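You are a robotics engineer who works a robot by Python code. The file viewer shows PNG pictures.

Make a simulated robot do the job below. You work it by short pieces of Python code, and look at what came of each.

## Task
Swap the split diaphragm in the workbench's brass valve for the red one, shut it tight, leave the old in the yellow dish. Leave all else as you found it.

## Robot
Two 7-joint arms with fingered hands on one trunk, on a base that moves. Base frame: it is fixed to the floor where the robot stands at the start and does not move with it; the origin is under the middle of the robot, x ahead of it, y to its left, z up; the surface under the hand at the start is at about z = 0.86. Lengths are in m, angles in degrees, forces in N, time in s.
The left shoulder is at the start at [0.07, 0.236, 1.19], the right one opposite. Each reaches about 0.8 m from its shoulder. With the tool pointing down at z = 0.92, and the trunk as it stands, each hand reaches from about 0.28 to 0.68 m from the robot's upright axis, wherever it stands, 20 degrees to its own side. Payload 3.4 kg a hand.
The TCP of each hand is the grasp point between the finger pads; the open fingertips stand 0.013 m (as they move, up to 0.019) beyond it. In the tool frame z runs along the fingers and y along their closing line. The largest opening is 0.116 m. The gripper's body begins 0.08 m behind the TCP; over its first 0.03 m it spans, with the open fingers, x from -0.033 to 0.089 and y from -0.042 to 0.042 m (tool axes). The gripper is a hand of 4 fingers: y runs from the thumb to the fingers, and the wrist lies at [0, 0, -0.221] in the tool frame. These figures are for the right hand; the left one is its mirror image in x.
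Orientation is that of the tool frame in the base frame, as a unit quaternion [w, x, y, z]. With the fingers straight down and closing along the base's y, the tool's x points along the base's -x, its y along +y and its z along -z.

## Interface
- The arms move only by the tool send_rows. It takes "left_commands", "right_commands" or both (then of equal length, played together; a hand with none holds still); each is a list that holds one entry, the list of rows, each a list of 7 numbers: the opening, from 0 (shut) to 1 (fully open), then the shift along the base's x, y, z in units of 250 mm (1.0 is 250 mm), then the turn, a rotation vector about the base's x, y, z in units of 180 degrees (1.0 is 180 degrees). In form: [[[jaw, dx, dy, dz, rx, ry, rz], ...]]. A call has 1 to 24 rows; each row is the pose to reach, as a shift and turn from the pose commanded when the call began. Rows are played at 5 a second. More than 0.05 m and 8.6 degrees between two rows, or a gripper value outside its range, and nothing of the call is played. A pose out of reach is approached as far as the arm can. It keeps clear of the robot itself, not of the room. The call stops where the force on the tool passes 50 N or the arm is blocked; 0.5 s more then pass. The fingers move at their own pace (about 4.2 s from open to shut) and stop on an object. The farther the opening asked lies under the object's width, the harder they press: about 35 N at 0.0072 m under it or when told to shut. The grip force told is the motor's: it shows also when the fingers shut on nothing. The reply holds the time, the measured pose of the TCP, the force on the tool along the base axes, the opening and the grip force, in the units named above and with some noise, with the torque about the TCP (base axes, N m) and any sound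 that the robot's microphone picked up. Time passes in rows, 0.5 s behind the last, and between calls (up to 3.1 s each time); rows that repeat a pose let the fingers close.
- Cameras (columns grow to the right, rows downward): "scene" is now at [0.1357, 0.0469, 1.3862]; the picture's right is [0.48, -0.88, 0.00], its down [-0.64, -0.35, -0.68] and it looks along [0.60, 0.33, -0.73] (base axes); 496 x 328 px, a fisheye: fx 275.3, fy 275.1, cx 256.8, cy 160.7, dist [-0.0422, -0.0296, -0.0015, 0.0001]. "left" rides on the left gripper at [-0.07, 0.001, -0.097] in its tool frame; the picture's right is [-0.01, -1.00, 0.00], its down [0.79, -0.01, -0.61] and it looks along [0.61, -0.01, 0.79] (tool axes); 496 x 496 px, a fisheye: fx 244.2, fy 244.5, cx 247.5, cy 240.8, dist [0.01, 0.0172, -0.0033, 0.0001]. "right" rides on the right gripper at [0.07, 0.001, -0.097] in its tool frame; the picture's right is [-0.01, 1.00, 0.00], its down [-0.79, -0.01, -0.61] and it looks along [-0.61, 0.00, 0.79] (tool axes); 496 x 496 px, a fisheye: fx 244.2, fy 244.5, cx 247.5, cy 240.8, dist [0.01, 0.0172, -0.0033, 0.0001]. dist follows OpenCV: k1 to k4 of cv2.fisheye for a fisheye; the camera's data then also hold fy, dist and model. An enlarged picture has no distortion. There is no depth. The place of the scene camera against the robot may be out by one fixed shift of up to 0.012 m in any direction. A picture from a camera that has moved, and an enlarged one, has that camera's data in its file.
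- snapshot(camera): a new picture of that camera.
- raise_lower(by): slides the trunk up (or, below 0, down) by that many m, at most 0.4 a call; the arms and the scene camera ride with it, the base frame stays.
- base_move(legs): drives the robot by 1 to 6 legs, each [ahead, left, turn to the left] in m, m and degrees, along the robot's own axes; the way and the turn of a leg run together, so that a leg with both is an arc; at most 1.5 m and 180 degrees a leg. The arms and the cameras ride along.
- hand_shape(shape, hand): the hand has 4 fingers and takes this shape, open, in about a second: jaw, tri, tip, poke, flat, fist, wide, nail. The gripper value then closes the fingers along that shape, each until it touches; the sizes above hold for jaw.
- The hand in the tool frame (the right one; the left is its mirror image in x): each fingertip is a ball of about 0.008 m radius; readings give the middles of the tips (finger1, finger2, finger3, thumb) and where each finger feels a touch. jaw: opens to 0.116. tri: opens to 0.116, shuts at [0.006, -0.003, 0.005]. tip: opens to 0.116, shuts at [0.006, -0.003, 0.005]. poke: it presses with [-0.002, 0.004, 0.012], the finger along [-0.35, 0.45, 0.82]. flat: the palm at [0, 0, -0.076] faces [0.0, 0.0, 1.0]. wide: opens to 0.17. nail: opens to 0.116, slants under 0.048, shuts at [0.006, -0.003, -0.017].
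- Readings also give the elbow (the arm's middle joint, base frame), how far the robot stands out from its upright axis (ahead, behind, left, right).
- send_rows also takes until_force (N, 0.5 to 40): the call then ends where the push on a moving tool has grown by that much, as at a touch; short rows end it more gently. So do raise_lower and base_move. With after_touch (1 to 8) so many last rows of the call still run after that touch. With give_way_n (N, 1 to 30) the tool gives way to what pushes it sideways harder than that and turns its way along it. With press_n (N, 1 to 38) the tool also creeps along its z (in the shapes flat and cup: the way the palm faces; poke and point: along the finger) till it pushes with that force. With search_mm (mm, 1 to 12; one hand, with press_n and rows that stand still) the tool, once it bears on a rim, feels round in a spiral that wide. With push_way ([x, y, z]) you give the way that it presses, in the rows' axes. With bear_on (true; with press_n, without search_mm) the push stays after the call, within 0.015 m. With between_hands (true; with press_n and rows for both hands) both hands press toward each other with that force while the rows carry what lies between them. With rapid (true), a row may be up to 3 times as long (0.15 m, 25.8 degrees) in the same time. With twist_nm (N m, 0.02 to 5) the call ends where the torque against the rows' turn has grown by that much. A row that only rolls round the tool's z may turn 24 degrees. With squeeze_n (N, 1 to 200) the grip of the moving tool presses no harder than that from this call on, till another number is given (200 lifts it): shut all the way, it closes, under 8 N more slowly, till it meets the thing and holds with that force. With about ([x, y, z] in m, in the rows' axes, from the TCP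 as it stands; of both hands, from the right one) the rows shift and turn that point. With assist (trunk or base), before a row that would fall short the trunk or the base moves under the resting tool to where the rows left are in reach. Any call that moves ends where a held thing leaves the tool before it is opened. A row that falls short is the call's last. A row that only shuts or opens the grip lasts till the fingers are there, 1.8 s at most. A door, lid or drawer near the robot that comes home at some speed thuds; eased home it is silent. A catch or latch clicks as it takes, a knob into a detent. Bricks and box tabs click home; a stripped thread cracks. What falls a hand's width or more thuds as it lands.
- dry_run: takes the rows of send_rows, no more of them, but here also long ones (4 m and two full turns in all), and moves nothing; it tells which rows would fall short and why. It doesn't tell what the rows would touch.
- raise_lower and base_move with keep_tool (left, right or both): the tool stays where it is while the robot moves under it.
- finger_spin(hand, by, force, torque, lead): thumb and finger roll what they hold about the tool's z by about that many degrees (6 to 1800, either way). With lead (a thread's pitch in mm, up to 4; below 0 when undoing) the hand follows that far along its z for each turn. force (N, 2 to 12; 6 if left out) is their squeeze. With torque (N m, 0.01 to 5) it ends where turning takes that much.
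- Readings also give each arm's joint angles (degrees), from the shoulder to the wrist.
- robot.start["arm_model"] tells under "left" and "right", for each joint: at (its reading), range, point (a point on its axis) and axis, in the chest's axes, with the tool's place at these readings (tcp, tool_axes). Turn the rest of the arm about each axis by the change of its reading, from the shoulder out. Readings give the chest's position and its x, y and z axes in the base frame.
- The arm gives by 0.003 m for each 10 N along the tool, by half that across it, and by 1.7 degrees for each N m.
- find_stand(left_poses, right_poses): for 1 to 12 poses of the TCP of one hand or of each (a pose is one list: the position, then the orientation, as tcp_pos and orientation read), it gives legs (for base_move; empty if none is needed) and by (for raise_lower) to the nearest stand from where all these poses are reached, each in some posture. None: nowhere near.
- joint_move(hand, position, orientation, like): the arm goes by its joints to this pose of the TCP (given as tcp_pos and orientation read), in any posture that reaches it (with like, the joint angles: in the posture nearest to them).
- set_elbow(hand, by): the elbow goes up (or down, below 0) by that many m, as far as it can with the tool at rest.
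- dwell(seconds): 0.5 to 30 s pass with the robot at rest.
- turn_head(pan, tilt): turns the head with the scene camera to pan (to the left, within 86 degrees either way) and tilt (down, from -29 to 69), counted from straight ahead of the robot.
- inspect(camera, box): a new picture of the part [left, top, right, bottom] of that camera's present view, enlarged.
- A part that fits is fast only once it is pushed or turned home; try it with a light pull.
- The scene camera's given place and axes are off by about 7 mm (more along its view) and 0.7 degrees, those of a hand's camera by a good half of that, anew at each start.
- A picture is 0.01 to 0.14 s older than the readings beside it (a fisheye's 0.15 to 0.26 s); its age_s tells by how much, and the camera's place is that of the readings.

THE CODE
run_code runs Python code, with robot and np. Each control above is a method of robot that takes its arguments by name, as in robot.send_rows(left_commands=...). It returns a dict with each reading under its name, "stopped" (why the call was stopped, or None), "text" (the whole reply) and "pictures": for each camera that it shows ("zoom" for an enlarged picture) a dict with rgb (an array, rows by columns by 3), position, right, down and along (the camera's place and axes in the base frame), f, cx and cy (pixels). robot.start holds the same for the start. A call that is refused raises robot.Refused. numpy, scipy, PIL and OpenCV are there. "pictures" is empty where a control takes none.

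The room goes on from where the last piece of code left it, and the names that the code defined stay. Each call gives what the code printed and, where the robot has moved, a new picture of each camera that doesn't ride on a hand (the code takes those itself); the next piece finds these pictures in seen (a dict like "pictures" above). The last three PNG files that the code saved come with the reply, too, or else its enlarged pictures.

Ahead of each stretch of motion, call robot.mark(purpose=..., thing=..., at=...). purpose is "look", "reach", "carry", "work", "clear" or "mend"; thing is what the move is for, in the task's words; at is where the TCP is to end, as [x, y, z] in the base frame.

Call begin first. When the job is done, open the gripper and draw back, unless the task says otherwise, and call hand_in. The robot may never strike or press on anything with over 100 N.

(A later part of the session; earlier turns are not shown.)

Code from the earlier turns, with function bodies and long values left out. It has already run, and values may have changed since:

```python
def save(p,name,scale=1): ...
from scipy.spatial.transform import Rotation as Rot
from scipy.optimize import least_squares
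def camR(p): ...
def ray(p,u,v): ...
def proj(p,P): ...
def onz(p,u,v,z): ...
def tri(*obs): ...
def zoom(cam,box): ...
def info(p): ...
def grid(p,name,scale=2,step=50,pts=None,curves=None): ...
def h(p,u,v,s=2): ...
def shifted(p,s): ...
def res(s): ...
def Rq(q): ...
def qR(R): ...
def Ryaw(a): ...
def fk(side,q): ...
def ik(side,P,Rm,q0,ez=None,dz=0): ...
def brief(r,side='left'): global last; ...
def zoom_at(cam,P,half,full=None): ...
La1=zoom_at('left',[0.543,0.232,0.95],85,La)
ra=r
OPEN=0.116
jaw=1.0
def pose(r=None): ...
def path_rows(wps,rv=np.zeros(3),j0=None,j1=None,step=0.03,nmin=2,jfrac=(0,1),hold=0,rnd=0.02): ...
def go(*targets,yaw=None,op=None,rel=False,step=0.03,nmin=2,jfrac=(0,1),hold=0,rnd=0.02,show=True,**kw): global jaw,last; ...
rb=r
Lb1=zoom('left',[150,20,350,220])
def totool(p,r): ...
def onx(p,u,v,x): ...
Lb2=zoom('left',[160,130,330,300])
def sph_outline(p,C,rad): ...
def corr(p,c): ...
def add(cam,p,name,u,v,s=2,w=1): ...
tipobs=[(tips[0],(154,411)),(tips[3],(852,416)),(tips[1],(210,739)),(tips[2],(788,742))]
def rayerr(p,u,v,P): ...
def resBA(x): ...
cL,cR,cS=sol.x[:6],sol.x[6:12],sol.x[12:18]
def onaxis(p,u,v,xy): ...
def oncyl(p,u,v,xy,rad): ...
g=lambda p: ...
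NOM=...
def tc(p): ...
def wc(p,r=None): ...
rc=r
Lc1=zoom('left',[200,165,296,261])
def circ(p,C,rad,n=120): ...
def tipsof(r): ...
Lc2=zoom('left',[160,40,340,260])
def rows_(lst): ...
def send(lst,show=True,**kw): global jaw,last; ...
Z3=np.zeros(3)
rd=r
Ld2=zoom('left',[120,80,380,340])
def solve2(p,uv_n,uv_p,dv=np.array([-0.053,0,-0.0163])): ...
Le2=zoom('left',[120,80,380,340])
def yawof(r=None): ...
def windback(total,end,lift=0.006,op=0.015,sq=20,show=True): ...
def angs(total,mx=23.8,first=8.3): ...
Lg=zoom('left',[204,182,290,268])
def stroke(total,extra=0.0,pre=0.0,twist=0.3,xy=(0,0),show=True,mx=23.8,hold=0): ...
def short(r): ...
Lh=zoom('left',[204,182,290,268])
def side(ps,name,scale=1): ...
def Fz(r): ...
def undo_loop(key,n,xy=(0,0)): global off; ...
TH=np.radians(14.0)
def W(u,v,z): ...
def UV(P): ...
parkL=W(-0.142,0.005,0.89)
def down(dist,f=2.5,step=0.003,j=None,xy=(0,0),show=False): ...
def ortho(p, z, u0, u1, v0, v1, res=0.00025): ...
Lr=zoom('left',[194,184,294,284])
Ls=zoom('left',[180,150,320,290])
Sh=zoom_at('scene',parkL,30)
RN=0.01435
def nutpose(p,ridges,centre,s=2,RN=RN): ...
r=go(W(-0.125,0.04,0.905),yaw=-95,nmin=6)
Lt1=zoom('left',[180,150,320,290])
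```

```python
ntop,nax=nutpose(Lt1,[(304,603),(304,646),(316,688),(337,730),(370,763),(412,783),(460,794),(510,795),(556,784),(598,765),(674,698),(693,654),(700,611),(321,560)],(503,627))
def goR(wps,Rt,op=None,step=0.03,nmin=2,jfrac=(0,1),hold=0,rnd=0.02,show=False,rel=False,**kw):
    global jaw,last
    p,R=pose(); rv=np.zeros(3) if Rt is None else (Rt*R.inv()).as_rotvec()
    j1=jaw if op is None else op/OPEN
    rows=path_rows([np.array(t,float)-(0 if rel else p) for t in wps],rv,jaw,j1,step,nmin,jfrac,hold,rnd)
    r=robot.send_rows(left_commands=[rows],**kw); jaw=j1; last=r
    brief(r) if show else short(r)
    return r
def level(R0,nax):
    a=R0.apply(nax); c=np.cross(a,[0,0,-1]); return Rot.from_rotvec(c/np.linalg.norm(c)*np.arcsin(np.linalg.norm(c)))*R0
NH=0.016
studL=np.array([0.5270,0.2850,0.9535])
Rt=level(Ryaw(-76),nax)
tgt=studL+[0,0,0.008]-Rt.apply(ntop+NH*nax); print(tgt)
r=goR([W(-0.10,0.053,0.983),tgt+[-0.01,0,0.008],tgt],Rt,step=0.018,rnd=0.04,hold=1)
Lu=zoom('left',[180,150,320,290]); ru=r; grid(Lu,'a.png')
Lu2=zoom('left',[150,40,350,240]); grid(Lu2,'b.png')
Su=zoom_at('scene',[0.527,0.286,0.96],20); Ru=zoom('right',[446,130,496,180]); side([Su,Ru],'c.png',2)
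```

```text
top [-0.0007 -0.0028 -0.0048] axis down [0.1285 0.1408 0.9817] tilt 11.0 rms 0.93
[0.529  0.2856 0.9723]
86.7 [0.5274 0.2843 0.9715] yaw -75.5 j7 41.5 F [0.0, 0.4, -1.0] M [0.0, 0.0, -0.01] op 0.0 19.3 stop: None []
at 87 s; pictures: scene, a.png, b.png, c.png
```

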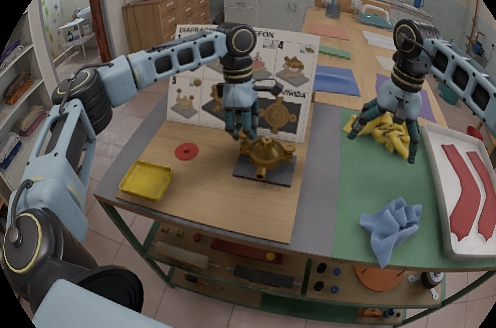

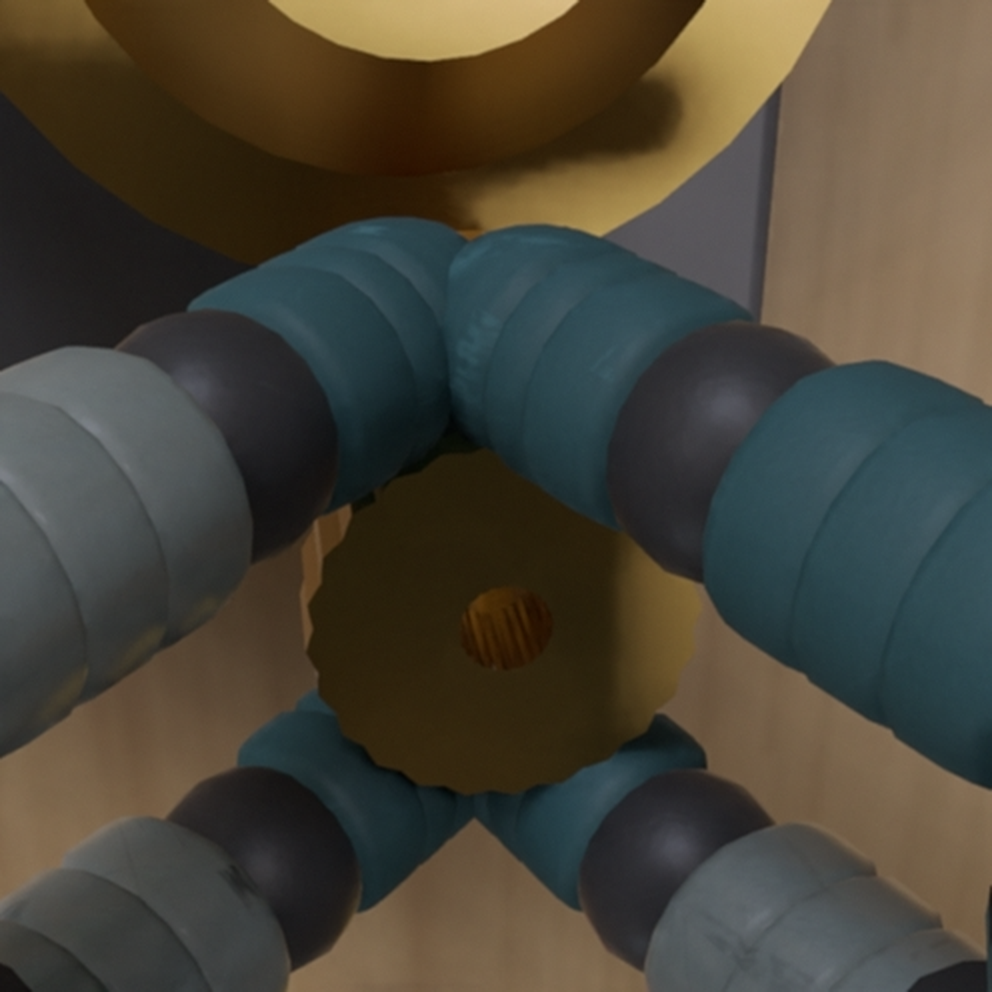

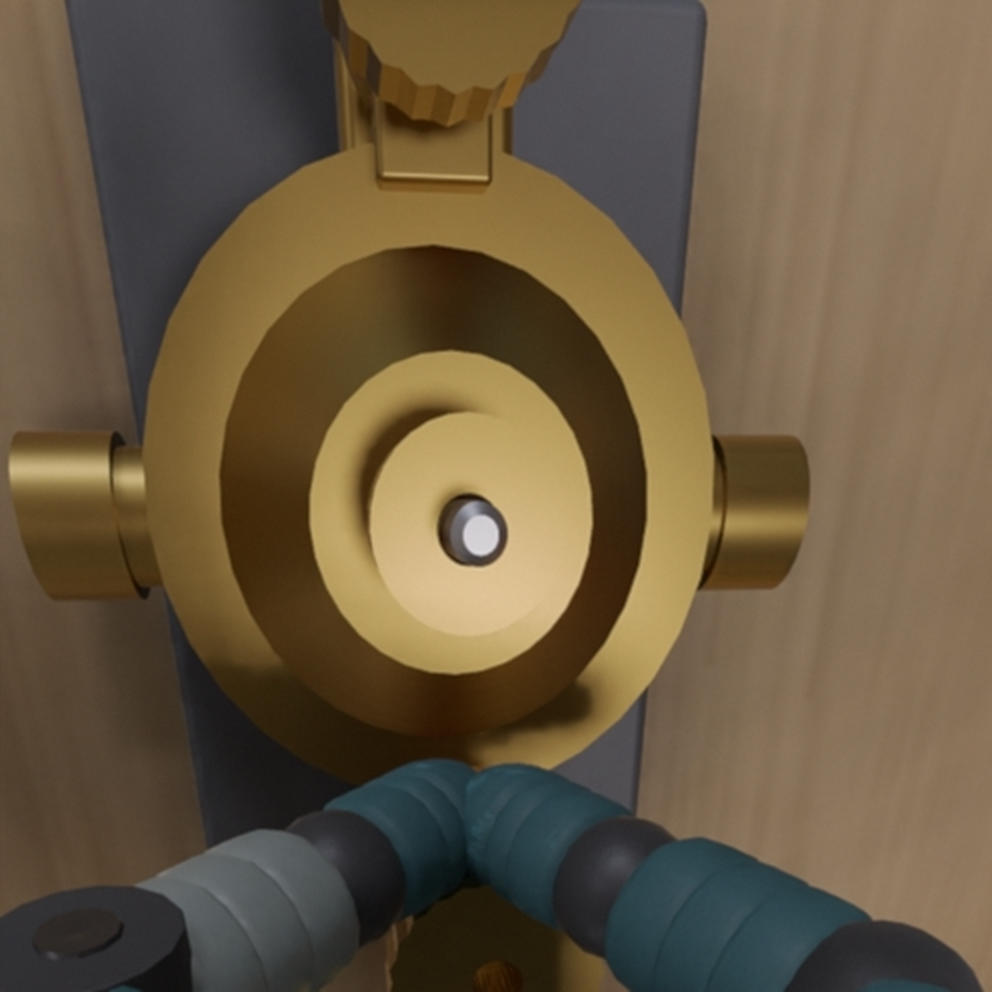

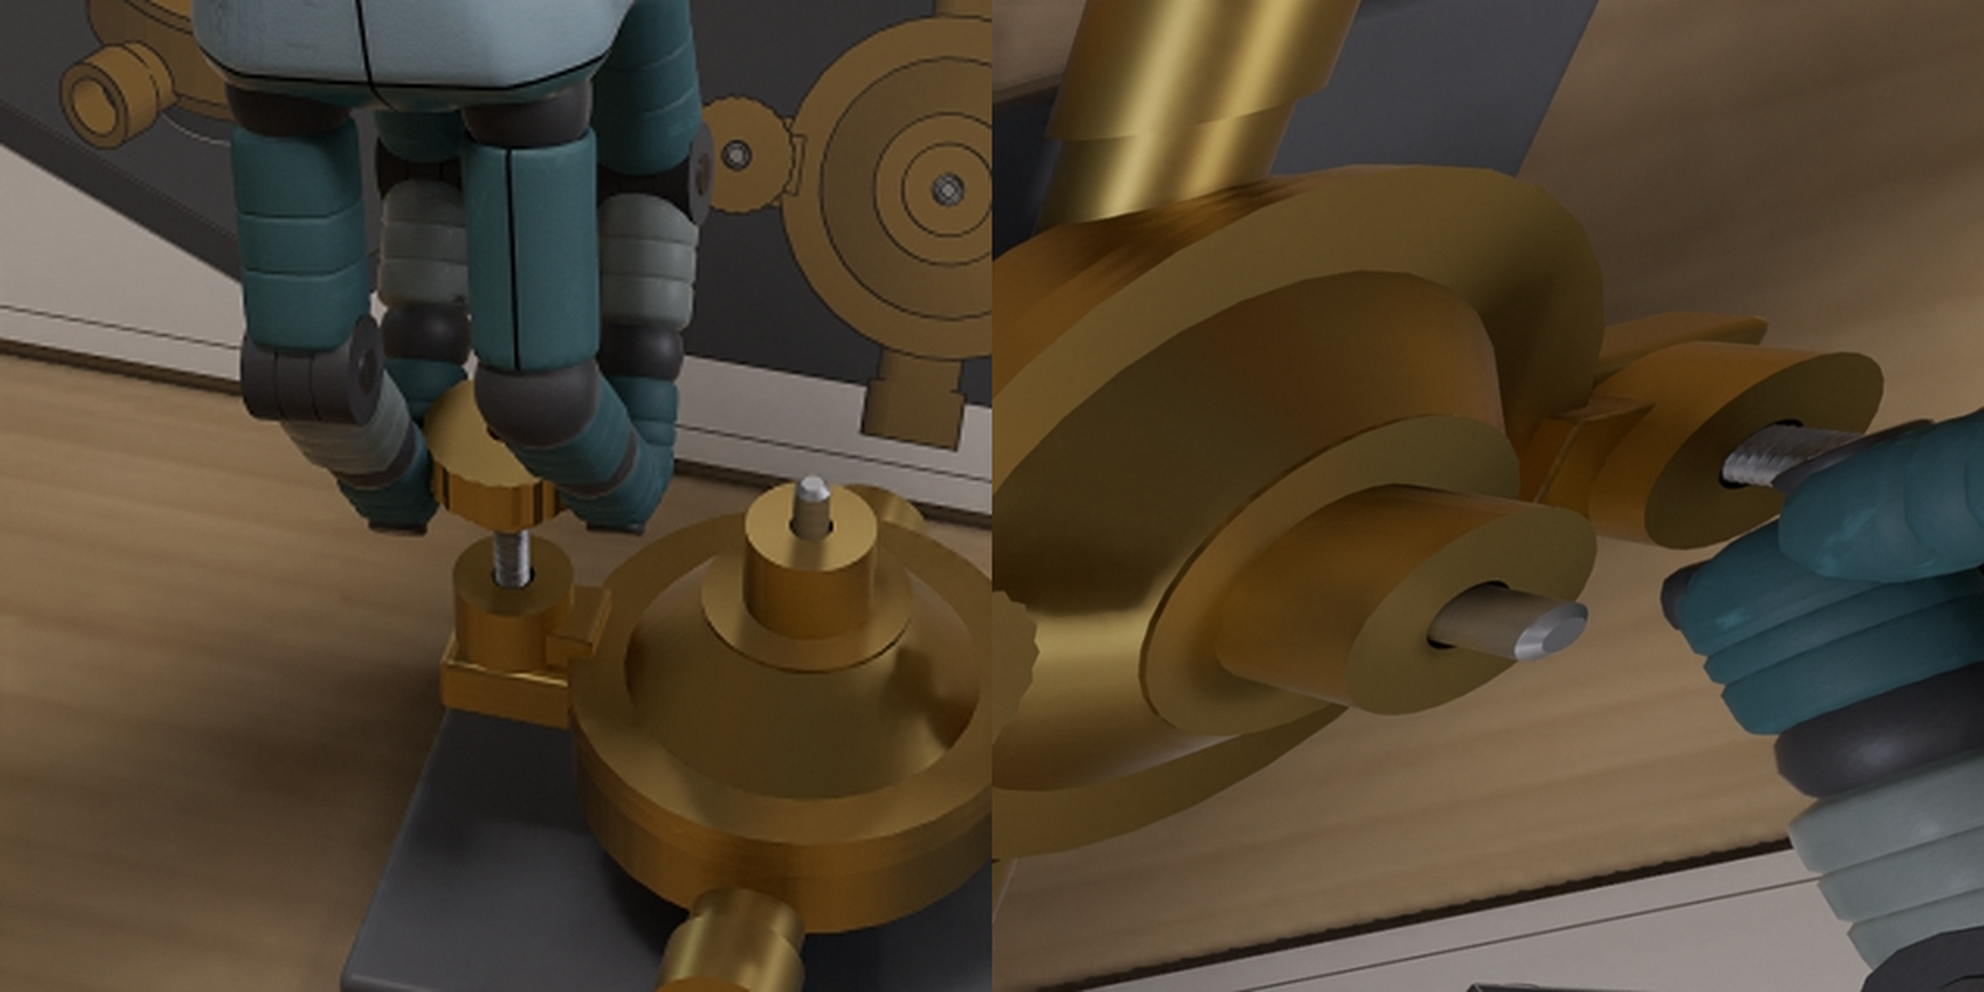

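```python
from scipy.ndimage import map_coordinates, gaussian_filter
def edges(q,Cc,rad,M,n=90,win=8,arc=None):
    """edge points near the projected circle (centre Cc, plane axes M[:,0],M[:,1]) in camera q"""
    t=np.linspace(0,2*np.pi,n,endpoint=False) if arc is None else np.radians(np.linspace(arc[0],arc[1],n))
    pts=lambda t:proj(q,Cc+rad*(np.cos(t)[:,None]*M[:,0]+np.sin(t)[:,None]*M[:,1]))
    uv=pts(t); tg=pts(t+0.01)-uv; nr=np.stack([tg[:,1],-tg[:,0]],1); nr/=np.linalg.norm(nr,axis=1)[:,None]
    img=gaussian_filter(np.asarray(q['rgb']).astype(float),(0.8,0.8,0))
    s=np.arange(-win,win+0.01,0.25); P=uv[:,None]+s[None,:,None]*nr[:,None]
    prof=np.stack([map_coordinates(img[...,c],[P[...,1],P[...,0]],order=3,mode='nearest') for c in range(3)],-1)
    gr=np.linalg.norm(np.gradient(prof,axis=1),axis=2)*4; k=gr.argmax(1); i=np.arange(n)
    teal=(prof[...,2]>prof[...,0]+25).any(1)
    ok=(gr[i,k]>3)&(k>1)&(k<len(s)-2)&(P.min((1,2))>1)&(P.max((1,2))<494)&~teal
    return P[i,k][ok]
def radres(q,E,Cc,rad,M):
    if len(E)==0: return np.zeros(0)
    o=np.array(q['position']); D=np.c_[(E[:,0]-q['cx'])/q['f'],(E[:,1]-q['cy'])/q['f'],np.ones(len(E))]@camR(q).T
    n=M[:,2]; P=o+D*(((Cc-o)@n)/(D@n))[:,None]
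    return np.linalg.norm(P-Cc,axis=1)-rad
I3=np.eye(3)
def fitc(q,Cc,rad,free='xyr',wins=(10,4,2.5),M=I3,arc=None):
    x=np.r_[Cc,rad].astype(float); idx=['xyzr'.index(c) for c in free]
    for w in wins:
        E=edges(q,x[:3],x[3],M,win=w,arc=arc)
        def f(y):
            z=x.copy(); z[idx]=y; return radres(q,E,z[:3],z[3],M)*1e4
        s=least_squares(f,x[idx],loss='cauchy',f_scale=1.0,x_scale=1e-3); x[idx]=s.x
    return x,len(E),round(float(np.median(np.abs(s.fun)))/10,3)
# calibrate the cover's circles against the left nut, in the views where it was still tight
for p,rr,nuv,puv in ((La1,ra,(518,905),(521,633)),(Lb1,rb,(487.5,878),(487,571)),(Lc2,rc,(485,885),(483,499)),(Ld2,rd,(481,617),(476,301)),(Le2,{'left_tcp_pos':[0.5259,0.2854,0.9567],'left_orientation':[-0.001,0.336,0.942,0.0]},(468.5,613),(742,398)),(Lu2,ru,None,(481,535))):
    q=wc(p,rr); Pp=onz(*h(q,*puv),0.9712); print('pin',Pp,'nut',None if nuv is None else onz(*h(q,*nuv),0.955))
    for rad,z in ((0.018,0.9445),(0.0315,0.9285),(0.0416,0.9285)):
        print('   ',*fitc(q,[Pp[0],Pp[1],z],rad))
```

```text
pin [0.5398 0.2349 0.9712] nut [0.5269 0.286  0.955 ]
    [0.5401 0.235  0.9445 0.0186] 90 0.001
    [0.5404 0.235  0.9285 0.0314] 89 0.005
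    [0.5403 0.235  0.9285 0.0417] 85 0.004
pin [0.5419 0.2354 0.9712] nut [0.5292 0.2862 0.955 ]
    [0.5423 0.2355 0.9445 0.0186] 86 0.003
    [0.5427 0.2355 0.9285 0.0314] 85 0.055
    [0.5426 0.2355 0.9285 0.0416] 79 0.044
pin [0.5403 0.235  0.9712] nut [0.5277 0.286  0.955 ]
    [0.5408 0.2353 0.9445 0.0187] 89 0.041
    [0.5412 0.2352 0.9285 0.0314] 85 0.04
    [0.5412 0.2351 0.9285 0.0415] 69 0.061
pin [0.5397 0.2358 0.9712] nut [0.5265 0.2885 0.955 ]
    [0.5399 0.2347 0.9445 0.0184] 55 0.144
    [0.5405 0.2355 0.9285 0.0323] 71 0.003
    [0.5405 0.2355 0.9285 0.0428] 52 0.07
pin [0.5386 0.2359 0.9712] nut [0.5257 0.2879 0.955 ]
    [0.5383 0.236  0.9445 0.0188] 75 0.055
    [0.5395 0.2363 0.9285 0.0316] 78 0.065
    [0.5395 0.2364 0.9285 0.0418] 53 0.079
pin [0.5394 0.2337 0.9712] nut None
    [0.5398 0.2337 0.9445 0.0188] 90 0.007
    [0.5404 0.2338 0.9285 0.0315] 86 0.055
    [0.5404 0.2338 0.9285 0.0418] 73 0.06
at 87 s; pictures: none, as the robot has not moved
```

```python
def down_in_tool(qt): return Rq(qt).inv().apply([0,0,-1])
_,n=nutpose(Lg,[(472,377),(381,382),(290,408),(213,452),(155,511),(121,583),(112,655),(125,723),(159,789),(364,914),(443,927),(525,922),(776,751),(798,685),(793,614),(570,393)],(456,670)); print(n-down_in_tool([-0.003,-0.615,0.789,-0.001]))
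_,n=nutpose(Lh,[(393,369),(486,370),(578,393),(302,404),(117,553),(102,623),(108,693),(132,758),(248,865),(322,897),(405,914),(646,860),(777,702),(783,630)],(443,660)); print(n-down_in_tool([-0.001,-0.35,0.937,0.0]))
_,n=nutpose(Lc1,[(497,411),(578,420),(657,448),(765,548),(791,610),(795,676),(780,737),(498,903),(425,895),(570,895),(215,736),(199,675),(203,610),(229,548),(338,448),(414,420)],(497,674)); print(n-down_in_tool(rc['left_orientation']))
re_={'left_tcp_pos':[0.5259,0.2854,0.9567],'left_orientation':[-0.001,0.336,0.942,0.0]}
VW=[(La1,ra,(518,905),(521,633),(524.5,222)),(Lb1,rb,(487.5,878),(487,571),None),(Lc2,rc,(485,885),(483,499),None),(Ld2,rd,(481,617),(476,301),None),(Le2,re_,(468.5,613),(742,398),None),(Lu2,ru,None,(481,535),None)]
ED=[]
for p,rr,nuv,puv,_ in VW:
    q=wc(p,rr); Pp=onz(*h(q,*puv),0.9712); L=[]
    for rad,z in ((0.0187,0.9445),(0.0316,0.9285),(0.0418,0.9285)):
        x=fitc(q,[Pp[0]+0.0005,Pp[1],z],rad)[0]; E=edges(q,x[:3],x[3],I3,win=2); L.append(E[np.abs(radres(q,E,x[:3],x[3],I3))<0.0003])
    ED.append(L)
def camw(p,P,R,c):
    t=corr(NOM,c); q=dict(p); q['position']=P+R.apply(t['position'])
    for k in ('right','down','along'): q[k]=R.apply(t[k])
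    return q
def resM(x):
    c=x[:6]; Cv=x[6:9]; th=x[9]; r1,r2,r3,hs,hp,hn,dn=x[10:17]; e=[]
    Vv=np.array([-np.sin(th),np.cos(th),0])
    for i,(p,rr,nuv,puv,ruv) in enumerate(VW):
        d=x[17+6*i:23+6*i]; P,R=pose(rr); q=camw(p,P+d[:3],Rot.from_rotvec(d[3:])*R,c)
        e+=list(d[:3]/0.001)+list(d[3:]/0.003)
        for E,rad,hh in zip(ED[i],(r1,r2,r3),(hs,0,0)): e+=list(radres(q,E,Cv+[0,0,hh],rad,I3)/0.0003)
        e+=list((proj(q,Cv+[0,0,hp])-h(p,*puv)[1:])/0.6)
        if nuv: e+=list((proj(q,Cv+Vv*dn+[0,0,hn])-h(p,*nuv)[1:])/0.4)
        if ruv: e+=list((proj(q,Cv-Vv*dn+[0,0,hn])-h(p,*ruv)[1:])/0.6)
        for pp,r0,a,b in ((La1,ra,(460,905),(579,905)),(Lb2,rb,(401,365),(641,365)),(Lc1,rc,(199,675),(795,676))):
            if r0 is rr:
                q2=camw(pp,P+d[:3],Rot.from_rotvec(d[3:])*R,c)
                e.append((np.linalg.norm(onz(*h(q2,*a),Cv[2]+hn)-onz(*h(q2,*b),Cv[2]+hn))-2*x[-1])/0.00015)
    for T,uv in tipobs:
        er,D=rayerr(*h(camw(Lb2,Z3,Rot.identity(),c),*uv),T); e+=list(er/0.0006)
    e+=list(c[:3]/0.0025)+list(c[3:]/0.005)+[(dn-0.0531)/0.0003]
    return np.array(e)
x0=np.r_[np.zeros(6),0.5403,0.235,0.9285,TH,0.0186,0.0314,0.0416,0.016,0.0427,0.0265,0.053,np.zeros(6*len(VW)),RN]
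s=least_squares(resM,x0,x_scale=1e-3,loss='soft_l1'); sd=np.sqrt(np.diag(np.linalg.inv(s.jac.T@s.jac)))
print(s.cost,'\ncam',s.x[:6],sd[:6],'\nvalve',s.x[6:9],np.degrees(s.x[9]),'\nmodel',s.x[10:17],sd[10:17],s.x[-1]); print(s.x[17:-1].reshape(-1,6)); solM=s
```

```text
top [ 0.      0.001  -0.0055] axis down [0.0045 0.0145 0.9999] tilt 0.9 rms 0.96
[ 0.0105  0.0166 -0.0001]
top [ 0.      0.0016 -0.0049] axis down [-0.0118  0.0107  0.9999] tilt 0.9 rms 1.61
[-0.0099  0.0114 -0.0001]
top [-0.003  -0.0011 -0.0013] axis down [-0.0033  0.0085  1.    ] tilt 0.5 rms 0.28
[-0.0011  0.0145 -0.    ]
53.11716004339932 
cam [ 0.0006 -0.0002  0.0003 -0.0005  0.0005 -0.0007] [0.0005 0.0004 0.001  0.0017 0.0029 0.0036] 
valve [0.54   0.2341 0.9296] 14.218373107624442 
model [0.0183 0.0313 0.0415 0.0179 0.0432 0.0262 0.0528] [0.0002 0.0003 0.0003 0.0003 0.0006 0.0005 0.0004] 0.01440608043981838
[[ 0.0014  0.0003  0.0002  0.0005 -0.002  -0.0004]
 [-0.0014 -0.0002  0.0007 -0.0019  0.0004 -0.0003]
 [-0.0006 -0.0001  0.0009 -0.0015  0.0003  0.0003]
 [ 0.      0.     -0.0026  0.0001 -0.0001  0.0002]
 [ 0.0001 -0.0013 -0.0005  0.0007  0.0024 -0.0001]
 [ 0.0004  0.0012 -0.0001  0.001   0.0001  0.0003]]
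at 87 s; pictures: none, as the robot has not moved
```

```python
cL=solM.x[:6].copy(); CT=corr(NOM,cL)
Cv=solM.x[6:9].copy(); TH=solM.x[9]; r1,r2,r3,hs,hp,hn,dn=solM.x[10:17]; RN=solM.x[-1]
C0=np.array([Cv[0],Cv[1],0]);U=np.array([np.cos(TH),np.sin(TH),0]);V=np.array([-np.sin(TH),np.cos(TH),0])
ZN=Cv[2]+hn; print('nut top tight',ZN)
studL=W(0,dn,ZN-0.0018); studR=W(0,-dn,ZN-0.0018)
def locate(p,r=None,circs=None,d0=Z3,wins=(10,4,2),name=None):
    """true TCP minus reading, from known circles [(centre,radius)]"""
    circs=circs or [(Cv+[0,0,hs],r1),(Cv,r2),(Cv,r3)]
    q=wc(p,r); d=np.array(d0,float)
    for w in wins:
        E=[edges(q,c-d,rad,I3,win=w) for c,rad in circs]
        s=least_squares(lambda d:np.concatenate([radres(q,e,c-d,rad,I3) for e,(c,rad) in zip(E,circs)])*1e4,d,loss='cauchy',x_scale=1e-3,f_scale=2); d=s.x
    print('locate',d,[len(e) for e in E],'med %.3f mm'%(np.median(np.abs(s.fun))/10))
    if name: grid(p,name,curves=[circ(q,c-d,rad) for c,rad in circs])
    return d
dloc=locate(Lu2,ru,name='a.png')
ntop,nax=nutpose(Lu,[(308,607),(307,650),(319,692),(340,733),(374,764),(416,784),(463,794),(513,795),(559,783),(601,763),(676,696),(695,652),(702,608),(322,563),(324,525)],(506.5,628),RN=RN)
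P,R=pose(ru); P=P+dloc
bot=P+R.apply(ntop+NH*nax); print('nut bottom - stud',bot-studL,'axis',R.apply(nax))
Suc=corr(Su,cS); offpx=np.array(h(Su,813,486)[1:])-proj(Suc,Cv+[0,0,hp]); print(offpx)
Mn=(R*Rot.align_vectors([nax],[[0,0,1]])[0]).as_matrix(); t=np.linspace(0,2*np.pi,100)[:,None]
ring=lambda dz:proj(Suc,P+R.apply(ntop+dz*nax)+RN*(np.cos(t)*Mn[:,0]+np.sin(t)*Mn[:,1]))+offpx
grid(Su,'b.png',curves=[ring(0),ring(0.01),circ(Suc,studL,0.003)+offpx,circ(Suc,studL-[0,0,0.0142],0.0105)+offpx])
```

```text
nut top tight 0.9558061523181511
locate [ 0.0004  0.0013 -0.0002] [90, 86, 73] med 0.052 mm
top [-0.0017 -0.0031 -0.0045] axis down [0.1696 0.1554 0.9732] tilt 13.3 rms 2.73
nut bottom - stud [-0.0013 -0.0005  0.0064] axis [ 0.0076  0.0457 -0.9989]
[-0.9734  4.2792]
at 87 s; pictures: a.png, b.png
```

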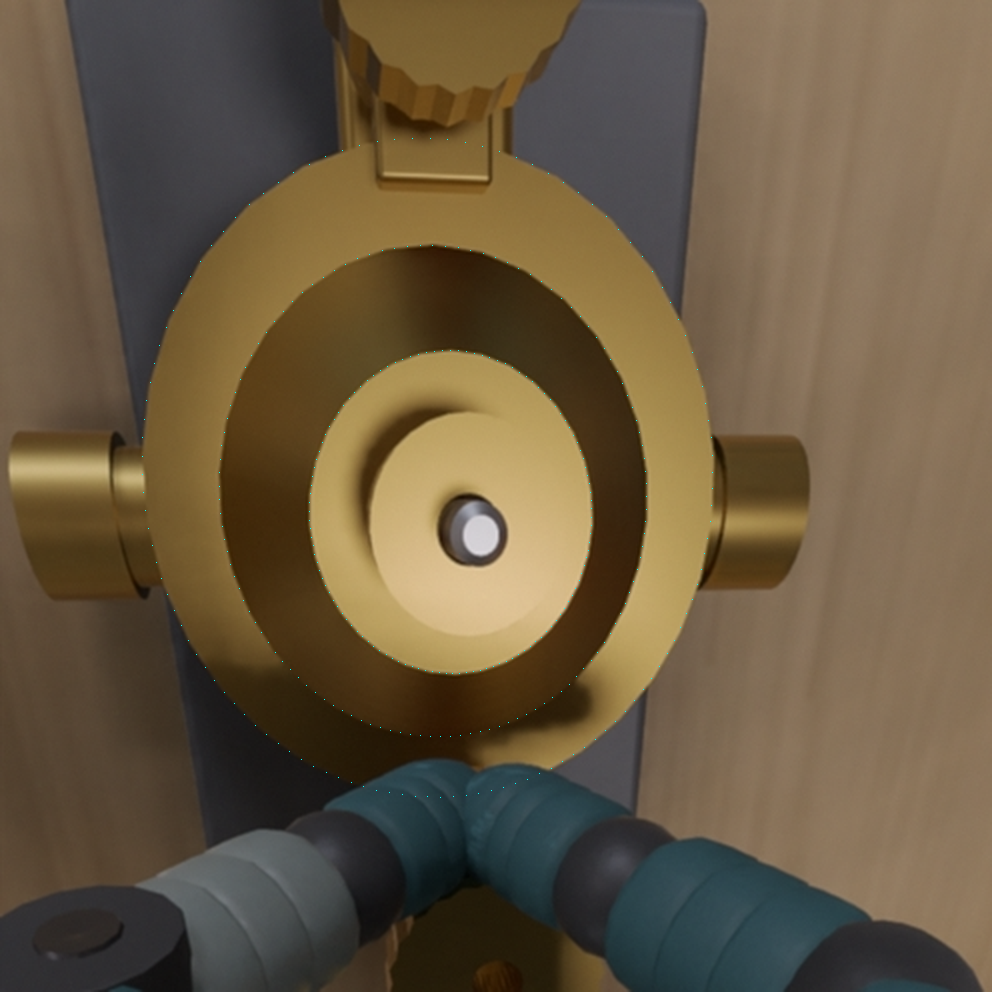

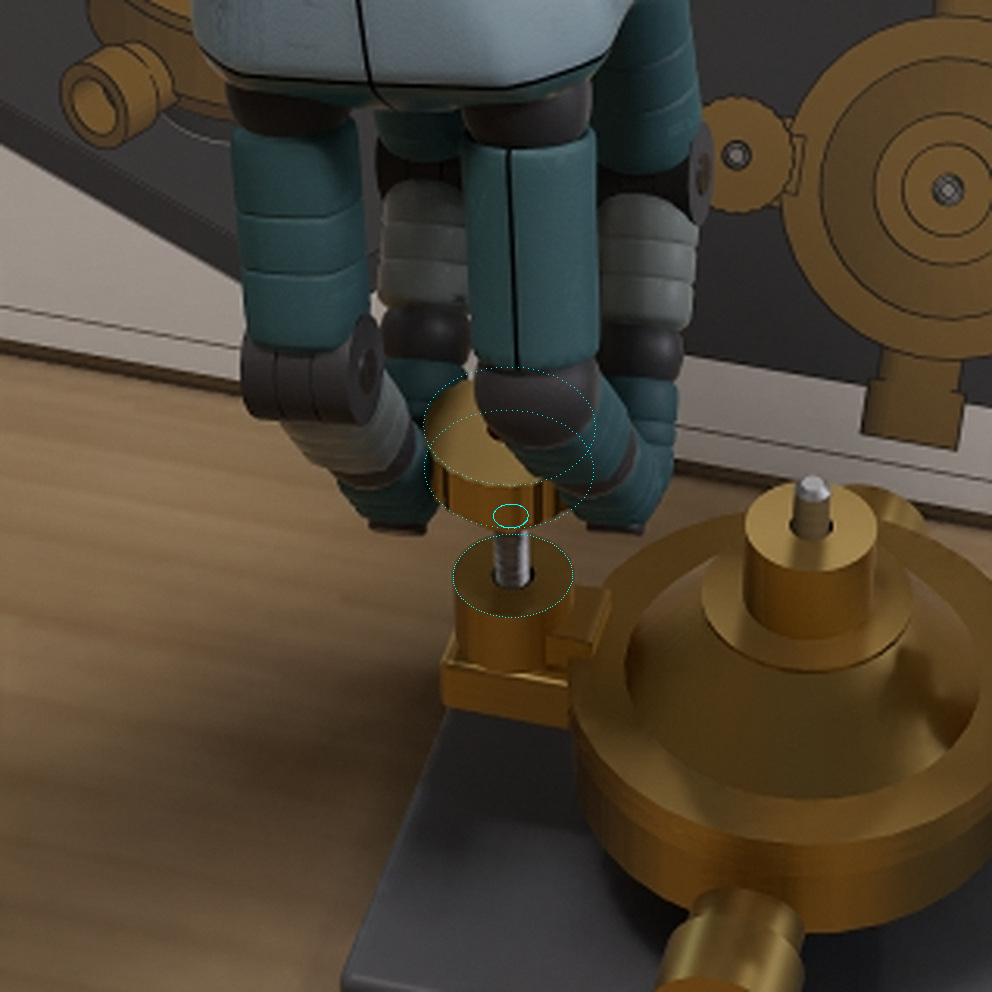

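```python
ntop,nax=nutpose(Lu,[(308,607),(307,650),(319,692),(340,733),(374,764),(416,784),(463,794),(513,795),(559,783),(601,763),(676,696),(695,652),(702,608),(322,563)],(506.5,628),RN=RN)
bot=P+R.apply(ntop+NH*nax); e=studL-bot; print(e,R.apply(nax))
r=down(0.0175,f=4,step=0.002,xy=e[:2],show=True)
Lv=zoom('left',[180,150,320,290]); rv_=r
Lv2=zoom('left',[150,40,350,240]); dloc=locate(Lv2)
Sv=zoom_at('scene',[0.527,0.286,0.96],20); grid(Lv,'a.png'); grid(Sv,'b.png')
print(pose()[0]+dloc-P)
```

```text
top [-0.0012 -0.0031 -0.0045] axis down [0.1183 0.1465 0.9821] tilt 10.9 rms 0.84
[ 0.0013  0.0009 -0.0063] [ 0.0109 -0.007  -0.9999]
clock: 88.8
left_tcp_pos: [0.5303, 0.2864, 0.9563]
left_orientation: [0.008, 0.613, 0.785, -0.093]
left_force: [-0.4, -0.4, 3.2]
left_moment: [0.0, 0.01, 0.01]
left_opening: 0.0
left_finger_force: 19.5
left_shape: tip
left_fingertips: [[-0.0186, 0.0047, 0.0052], [0.0185, 0.004, 0.0041], [0.019, -0.0058, 0.0045], [-0.0197, -0.0045, 0.002]]
left_joint angles: [86.1, 50.8, -87.2, 77.5, 98.2, -90.4, 40.7]
left_elbow: [0.2674, 0.4306, 1.1823]
left joints allow a turn about the tool's z of: [210.0, -130.0]
robot x, y, heading: [0.0019, 0.001, -0.1]
chest position: [0.0031, 0.0015, 1.1915]
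locate [-0.0007 -0.0003 -0.0008] [90, 86, 71] med 0.050 mm
[ 0.0018  0.0005 -0.0158]
at 89 s; pictures: scene, a.png, b.png
```

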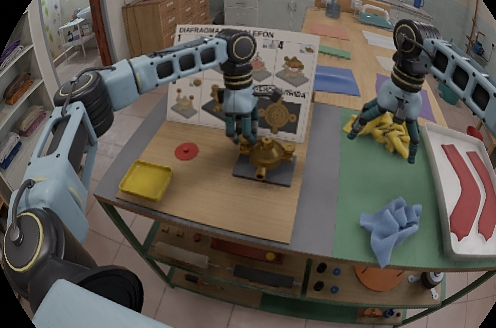

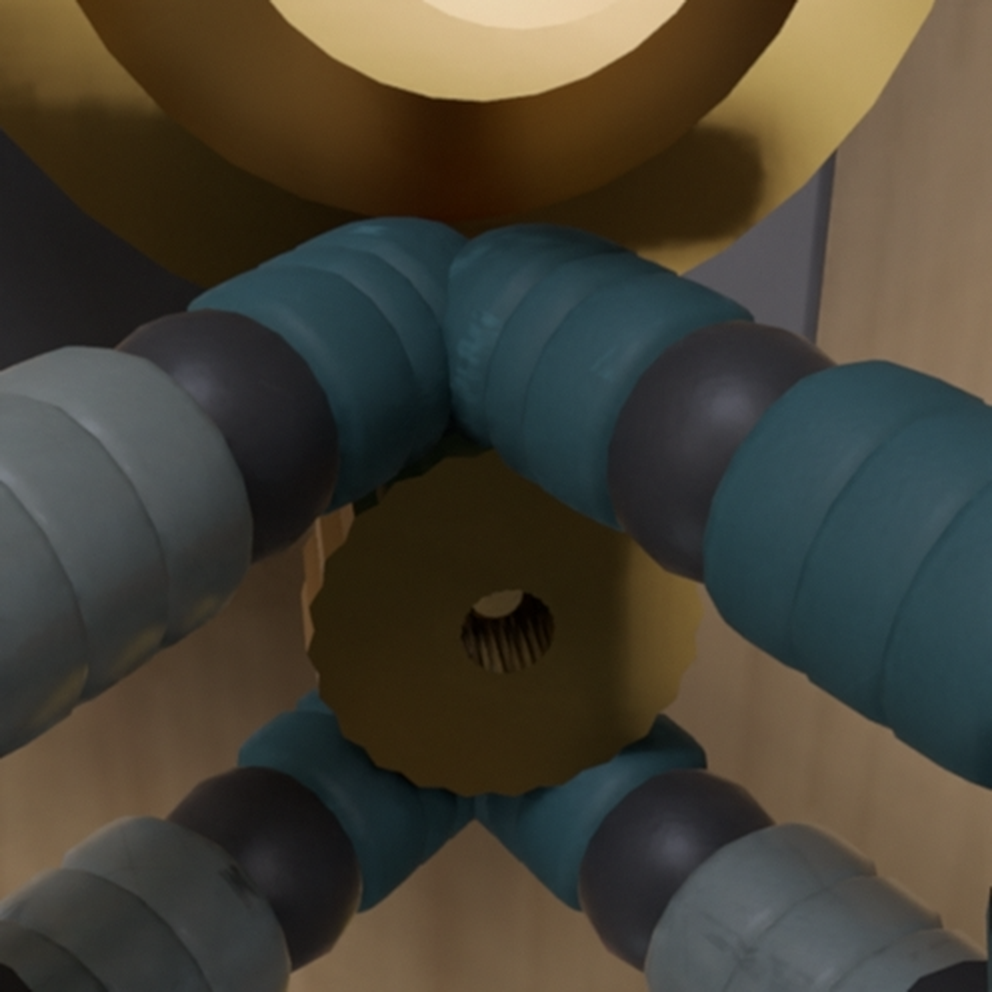

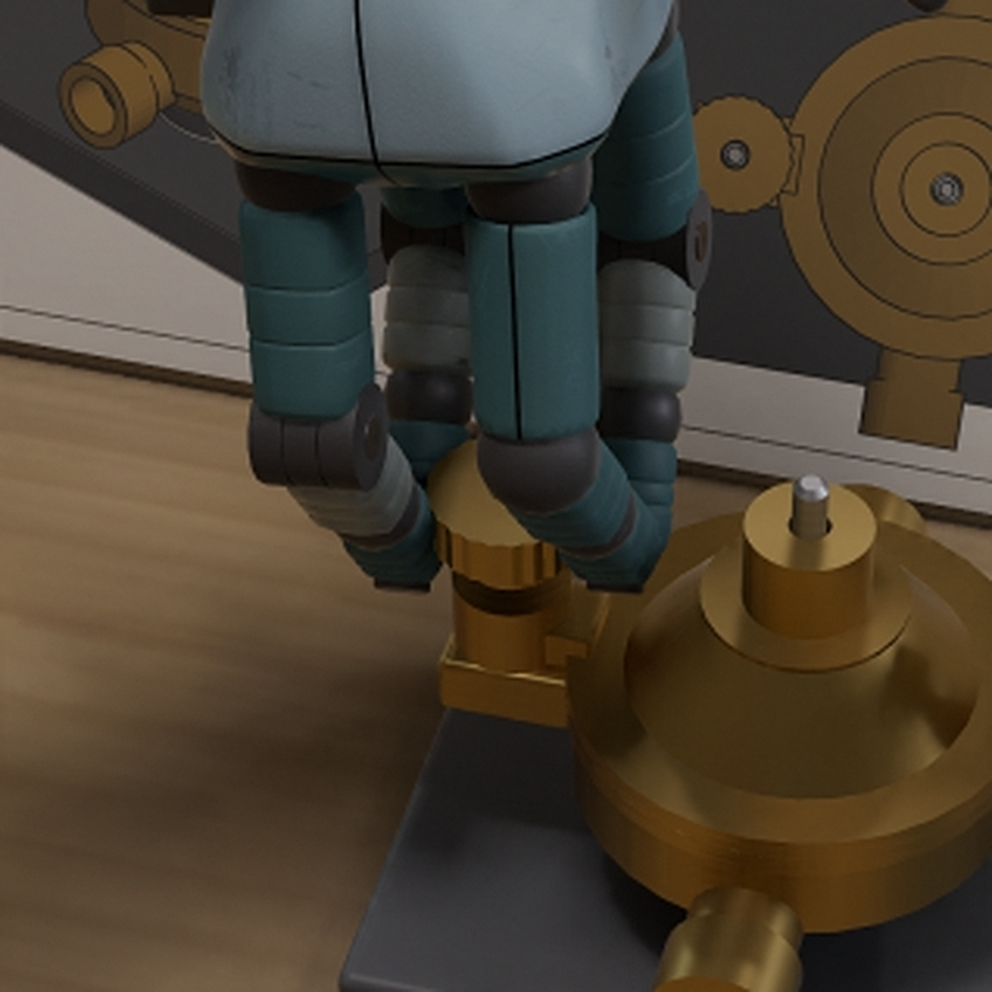

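```python
YAW=np.degrees(TH)-90
PIN=np.array([-0.019,0,0.005])   # pinch point of thumb and finger1 in the tool frame
P,R=pose(); P=P+dloc
Rt=Ryaw(YAW); tgt=W(0,dn,ZN+0.0045-0.0048)-Rt.apply(PIN)
d=tgt-P; rv=np.degrees((Rt*R.inv()).as_rotvec()); print(d,rv)
j=0.04/OPEN; up=np.array([0,0,0.001])
r=send([(0.016/OPEN,up,Z3),(j,up*2,rv*0.1),(j,up*2+d*0.05,rv*0.25),(j,up*2+d*0.12,rv*0.4),(j,up*2+d*0.25,rv*0.55),(j,up+d*0.45,rv*0.7),(j,d*0.7,rv*0.85),(j,d*0.92,rv*0.96),(j,d,rv),(j,d,rv)])
Lw=zoom('left',[180,130,320,270]); rw=r
Lw2=zoom('left',[150,10,350,210]); dloc=locate(Lw2)
print(pose()[0]+dloc-tgt)
Sw=zoom_at('scene',[0.527,0.286,0.96],20); grid(Lw,'a.png',curves=[circ(tc(Lw),PIN-[0,0,0.0048],RN)]); grid(Sw,'b.png')
```

```text
[-0.0072  0.0175  0.005 ] [ 8.9833 -5.8281  0.1898]
clock: 91.1
left_tcp_pos: [0.5233, 0.3031, 0.9591]
left_orientation: [0.001, 0.614, 0.789, -0.001]
left_force: [-1.0, 0.7, -0.5]
left_moment: [0.01, -0.01, 0.01]
left_opening: 0.0407
left_finger_force: 0.1
left_shape: tip
left_fingertips: [[-0.019, 0.0281, 0.0036], [0.0195, 0.028, 0.0041], [0.0194, -0.0287, 0.0037], [-0.0189, -0.0272, 0.005]]
left_joint angles: [88.0, 55.5, -89.0, 88.8, 88.9, -89.1, 47.4]
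left_elbow: [0.2455, 0.4454, 1.1874]
left joints allow a turn about the tool's z of: [220.0, -120.0]
robot x, y, heading: [0.0019, 0.001, -0.1]
chest position: [0.0031, 0.0014, 1.1925]
locate [-0.001  -0.0003 -0.001 ] [90, 73, 75] med 0.048 mm
[-0.0001 -0.0008 -0.0024]
at 91 s; pictures: scene, a.png, b.png
```

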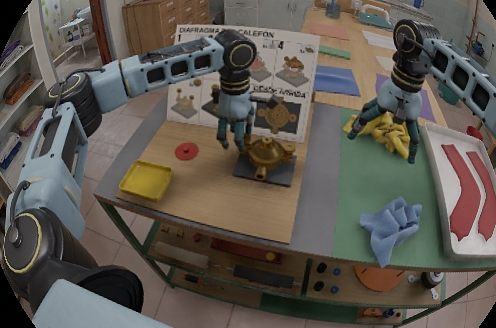

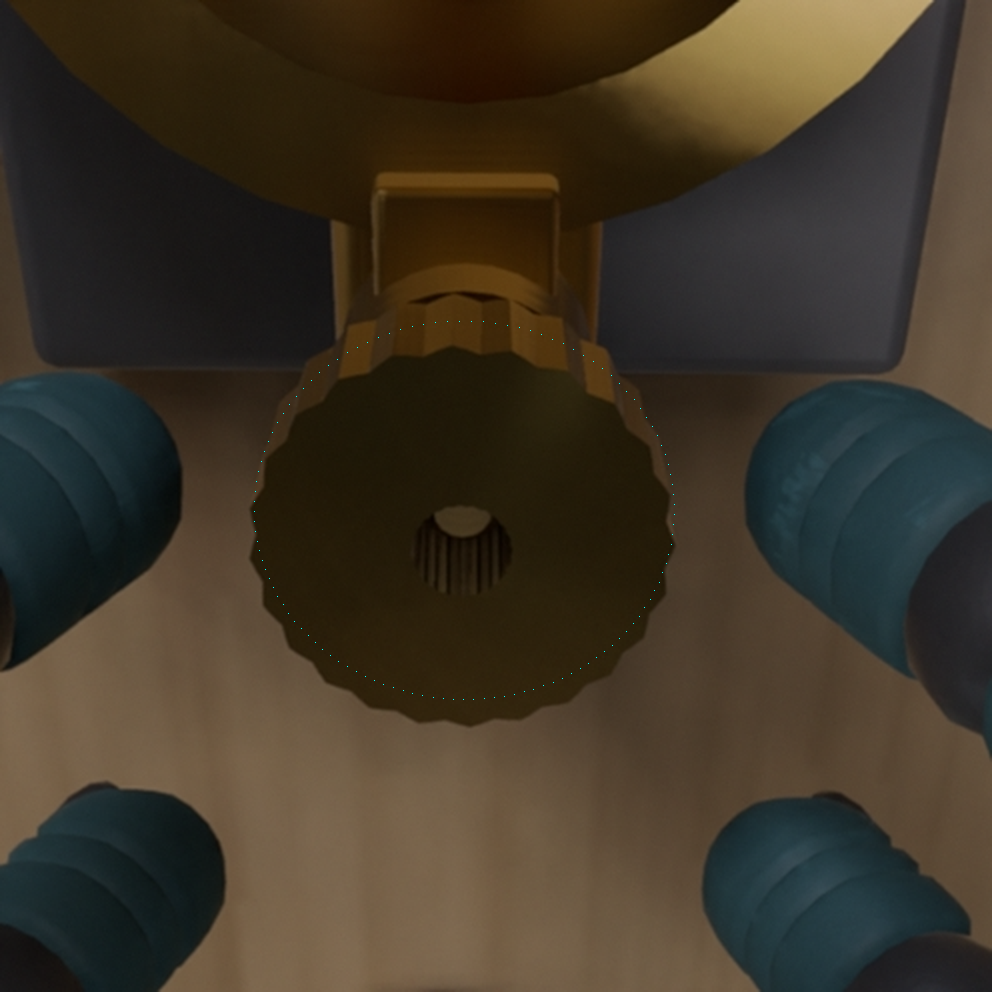

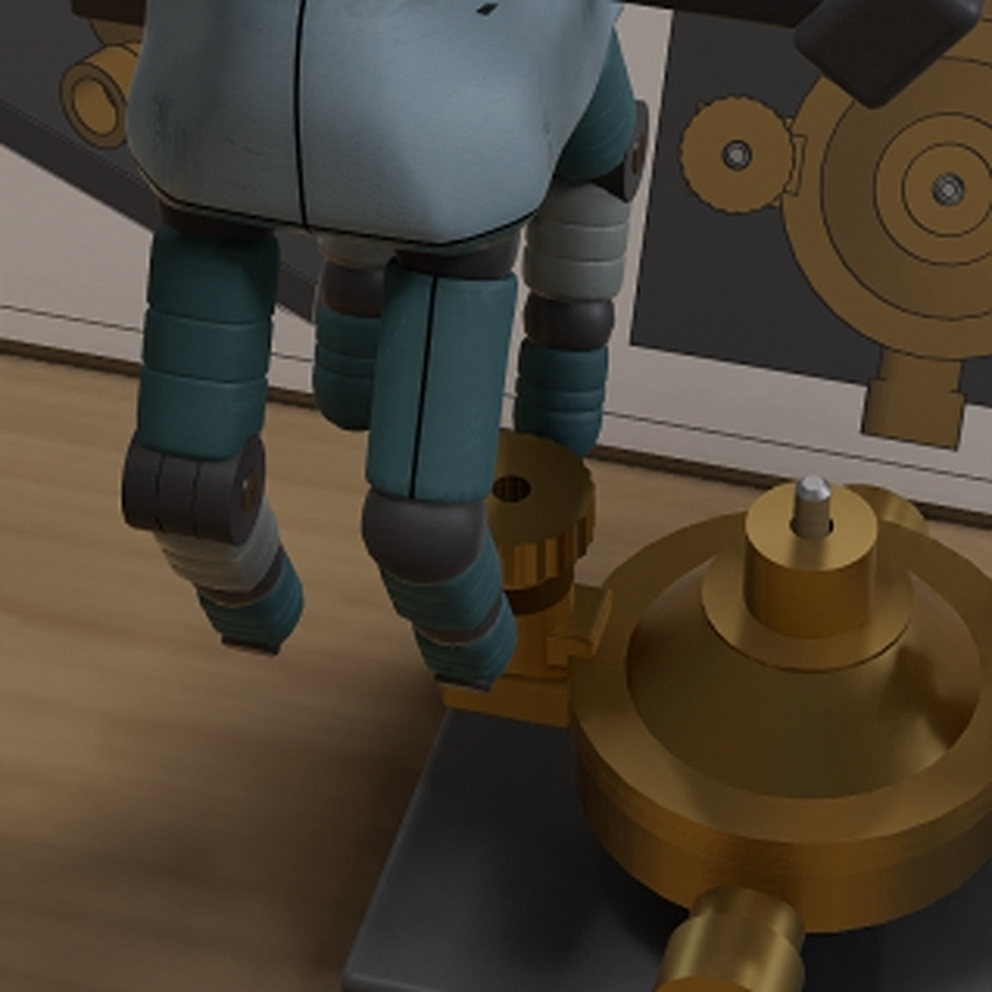

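```python
d=tgt-(pose()[0]+dloc)+[0,0,0.0003]
r=send([(0.036/OPEN,d,Z3),(0.032/OPEN,d,Z3),(0,d,Z3),(0,d,Z3)],squeeze_n=10)
A=zoom('left',[180,130,320,270])
robot.mark(purpose='carry',thing='left thumb nut of the brass valve',at=[0.40,0.222,0.886])
r=send([(0,[0,0,z],Z3) for z in (0.002,0.005,0.009,0.013,0.018)],until_force=4)
B=zoom('left',[180,130,320,270]); Sw=zoom_at('scene',[0.527,0.286,0.96],20); side([A,B,Sw],'a.png',1.3)
```

```text
clock: 93.9
left_tcp_pos: [0.5219, 0.3045, 0.9611]
left_orientation: [0.0, 0.615, 0.788, -0.001]
left_force: [0.0, 0.5, 0.5]
left_mean force: [-0.25, 0.21, 0.26]
left_moment: [0.0, 0.02, 0.02]
left_opening: 0.0153
left_finger_force: 6.4
left_shape: tip
left_fingertips: [[-0.0191, 0.0201, 0.0047], [0.0191, 0.0047, 0.0036], [0.0185, -0.0077, 0.0033], [-0.0185, -0.0188, 0.0034]]
left_touch: [[-0.0193, 0.0139, 0.0045], -, -, [-0.0206, -0.0145, 0.0032]]
left_joint angles: [88.2, 55.5, -88.9, 88.7, 89.0, -89.5, 47.2]
left_elbow: [0.2477, 0.4468, 1.1894]
left joints allow a turn about the tool's z of: [210.0, -120.0]
robot x, y, heading: [0.0019, 0.001, -0.1]
chest position: [0.0032, 0.0016, 1.1925]
clock: 95.1
left_tcp_pos: [0.5231, 0.3042, 0.9632]
left_orientation: [0.0, 0.615, 0.788, -0.001]
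left_force: [-1.1, 0.1, 0.1]
left_moment: [0.0, 0.02, -0.01]
left_opening: 0.0152
left_finger_force: 10.0
left_shape: tip
left_fingertips: [[-0.0188, 0.0187, 0.0041], [0.0191, 0.0047, 0.0036], [0.0191, -0.0053, 0.0041], [-0.0185, -0.0188, 0.0034]]
left_touch: [[-0.018, 0.0136, 0.004], -, -, [-0.019, -0.0136, 0.0046]]
left_joint angles: [88.2, 55.4, -88.6, 88.5, 89.0, -89.7, 47.2]
left_elbow: [0.2495, 0.4448, 1.1885]
left joints allow a turn about the tool's z of: [210.0, -120.0]
robot x, y, heading: [0.0019, 0.001, -0.1]
chest position: [0.0031, 0.0015, 1.1926]
stopped in row 3 (left hand): the force on the tool changed by as much as was asked; the commanded pose now lies on the row's line, as far along as the tool got
STOPPED: stopped in row 3 (left hand): the force on the tool changed by as much as was asked; the commanded pose now lies on the row's line, as far along as the tool got
at 95 s; pictures: scene, a.png
```

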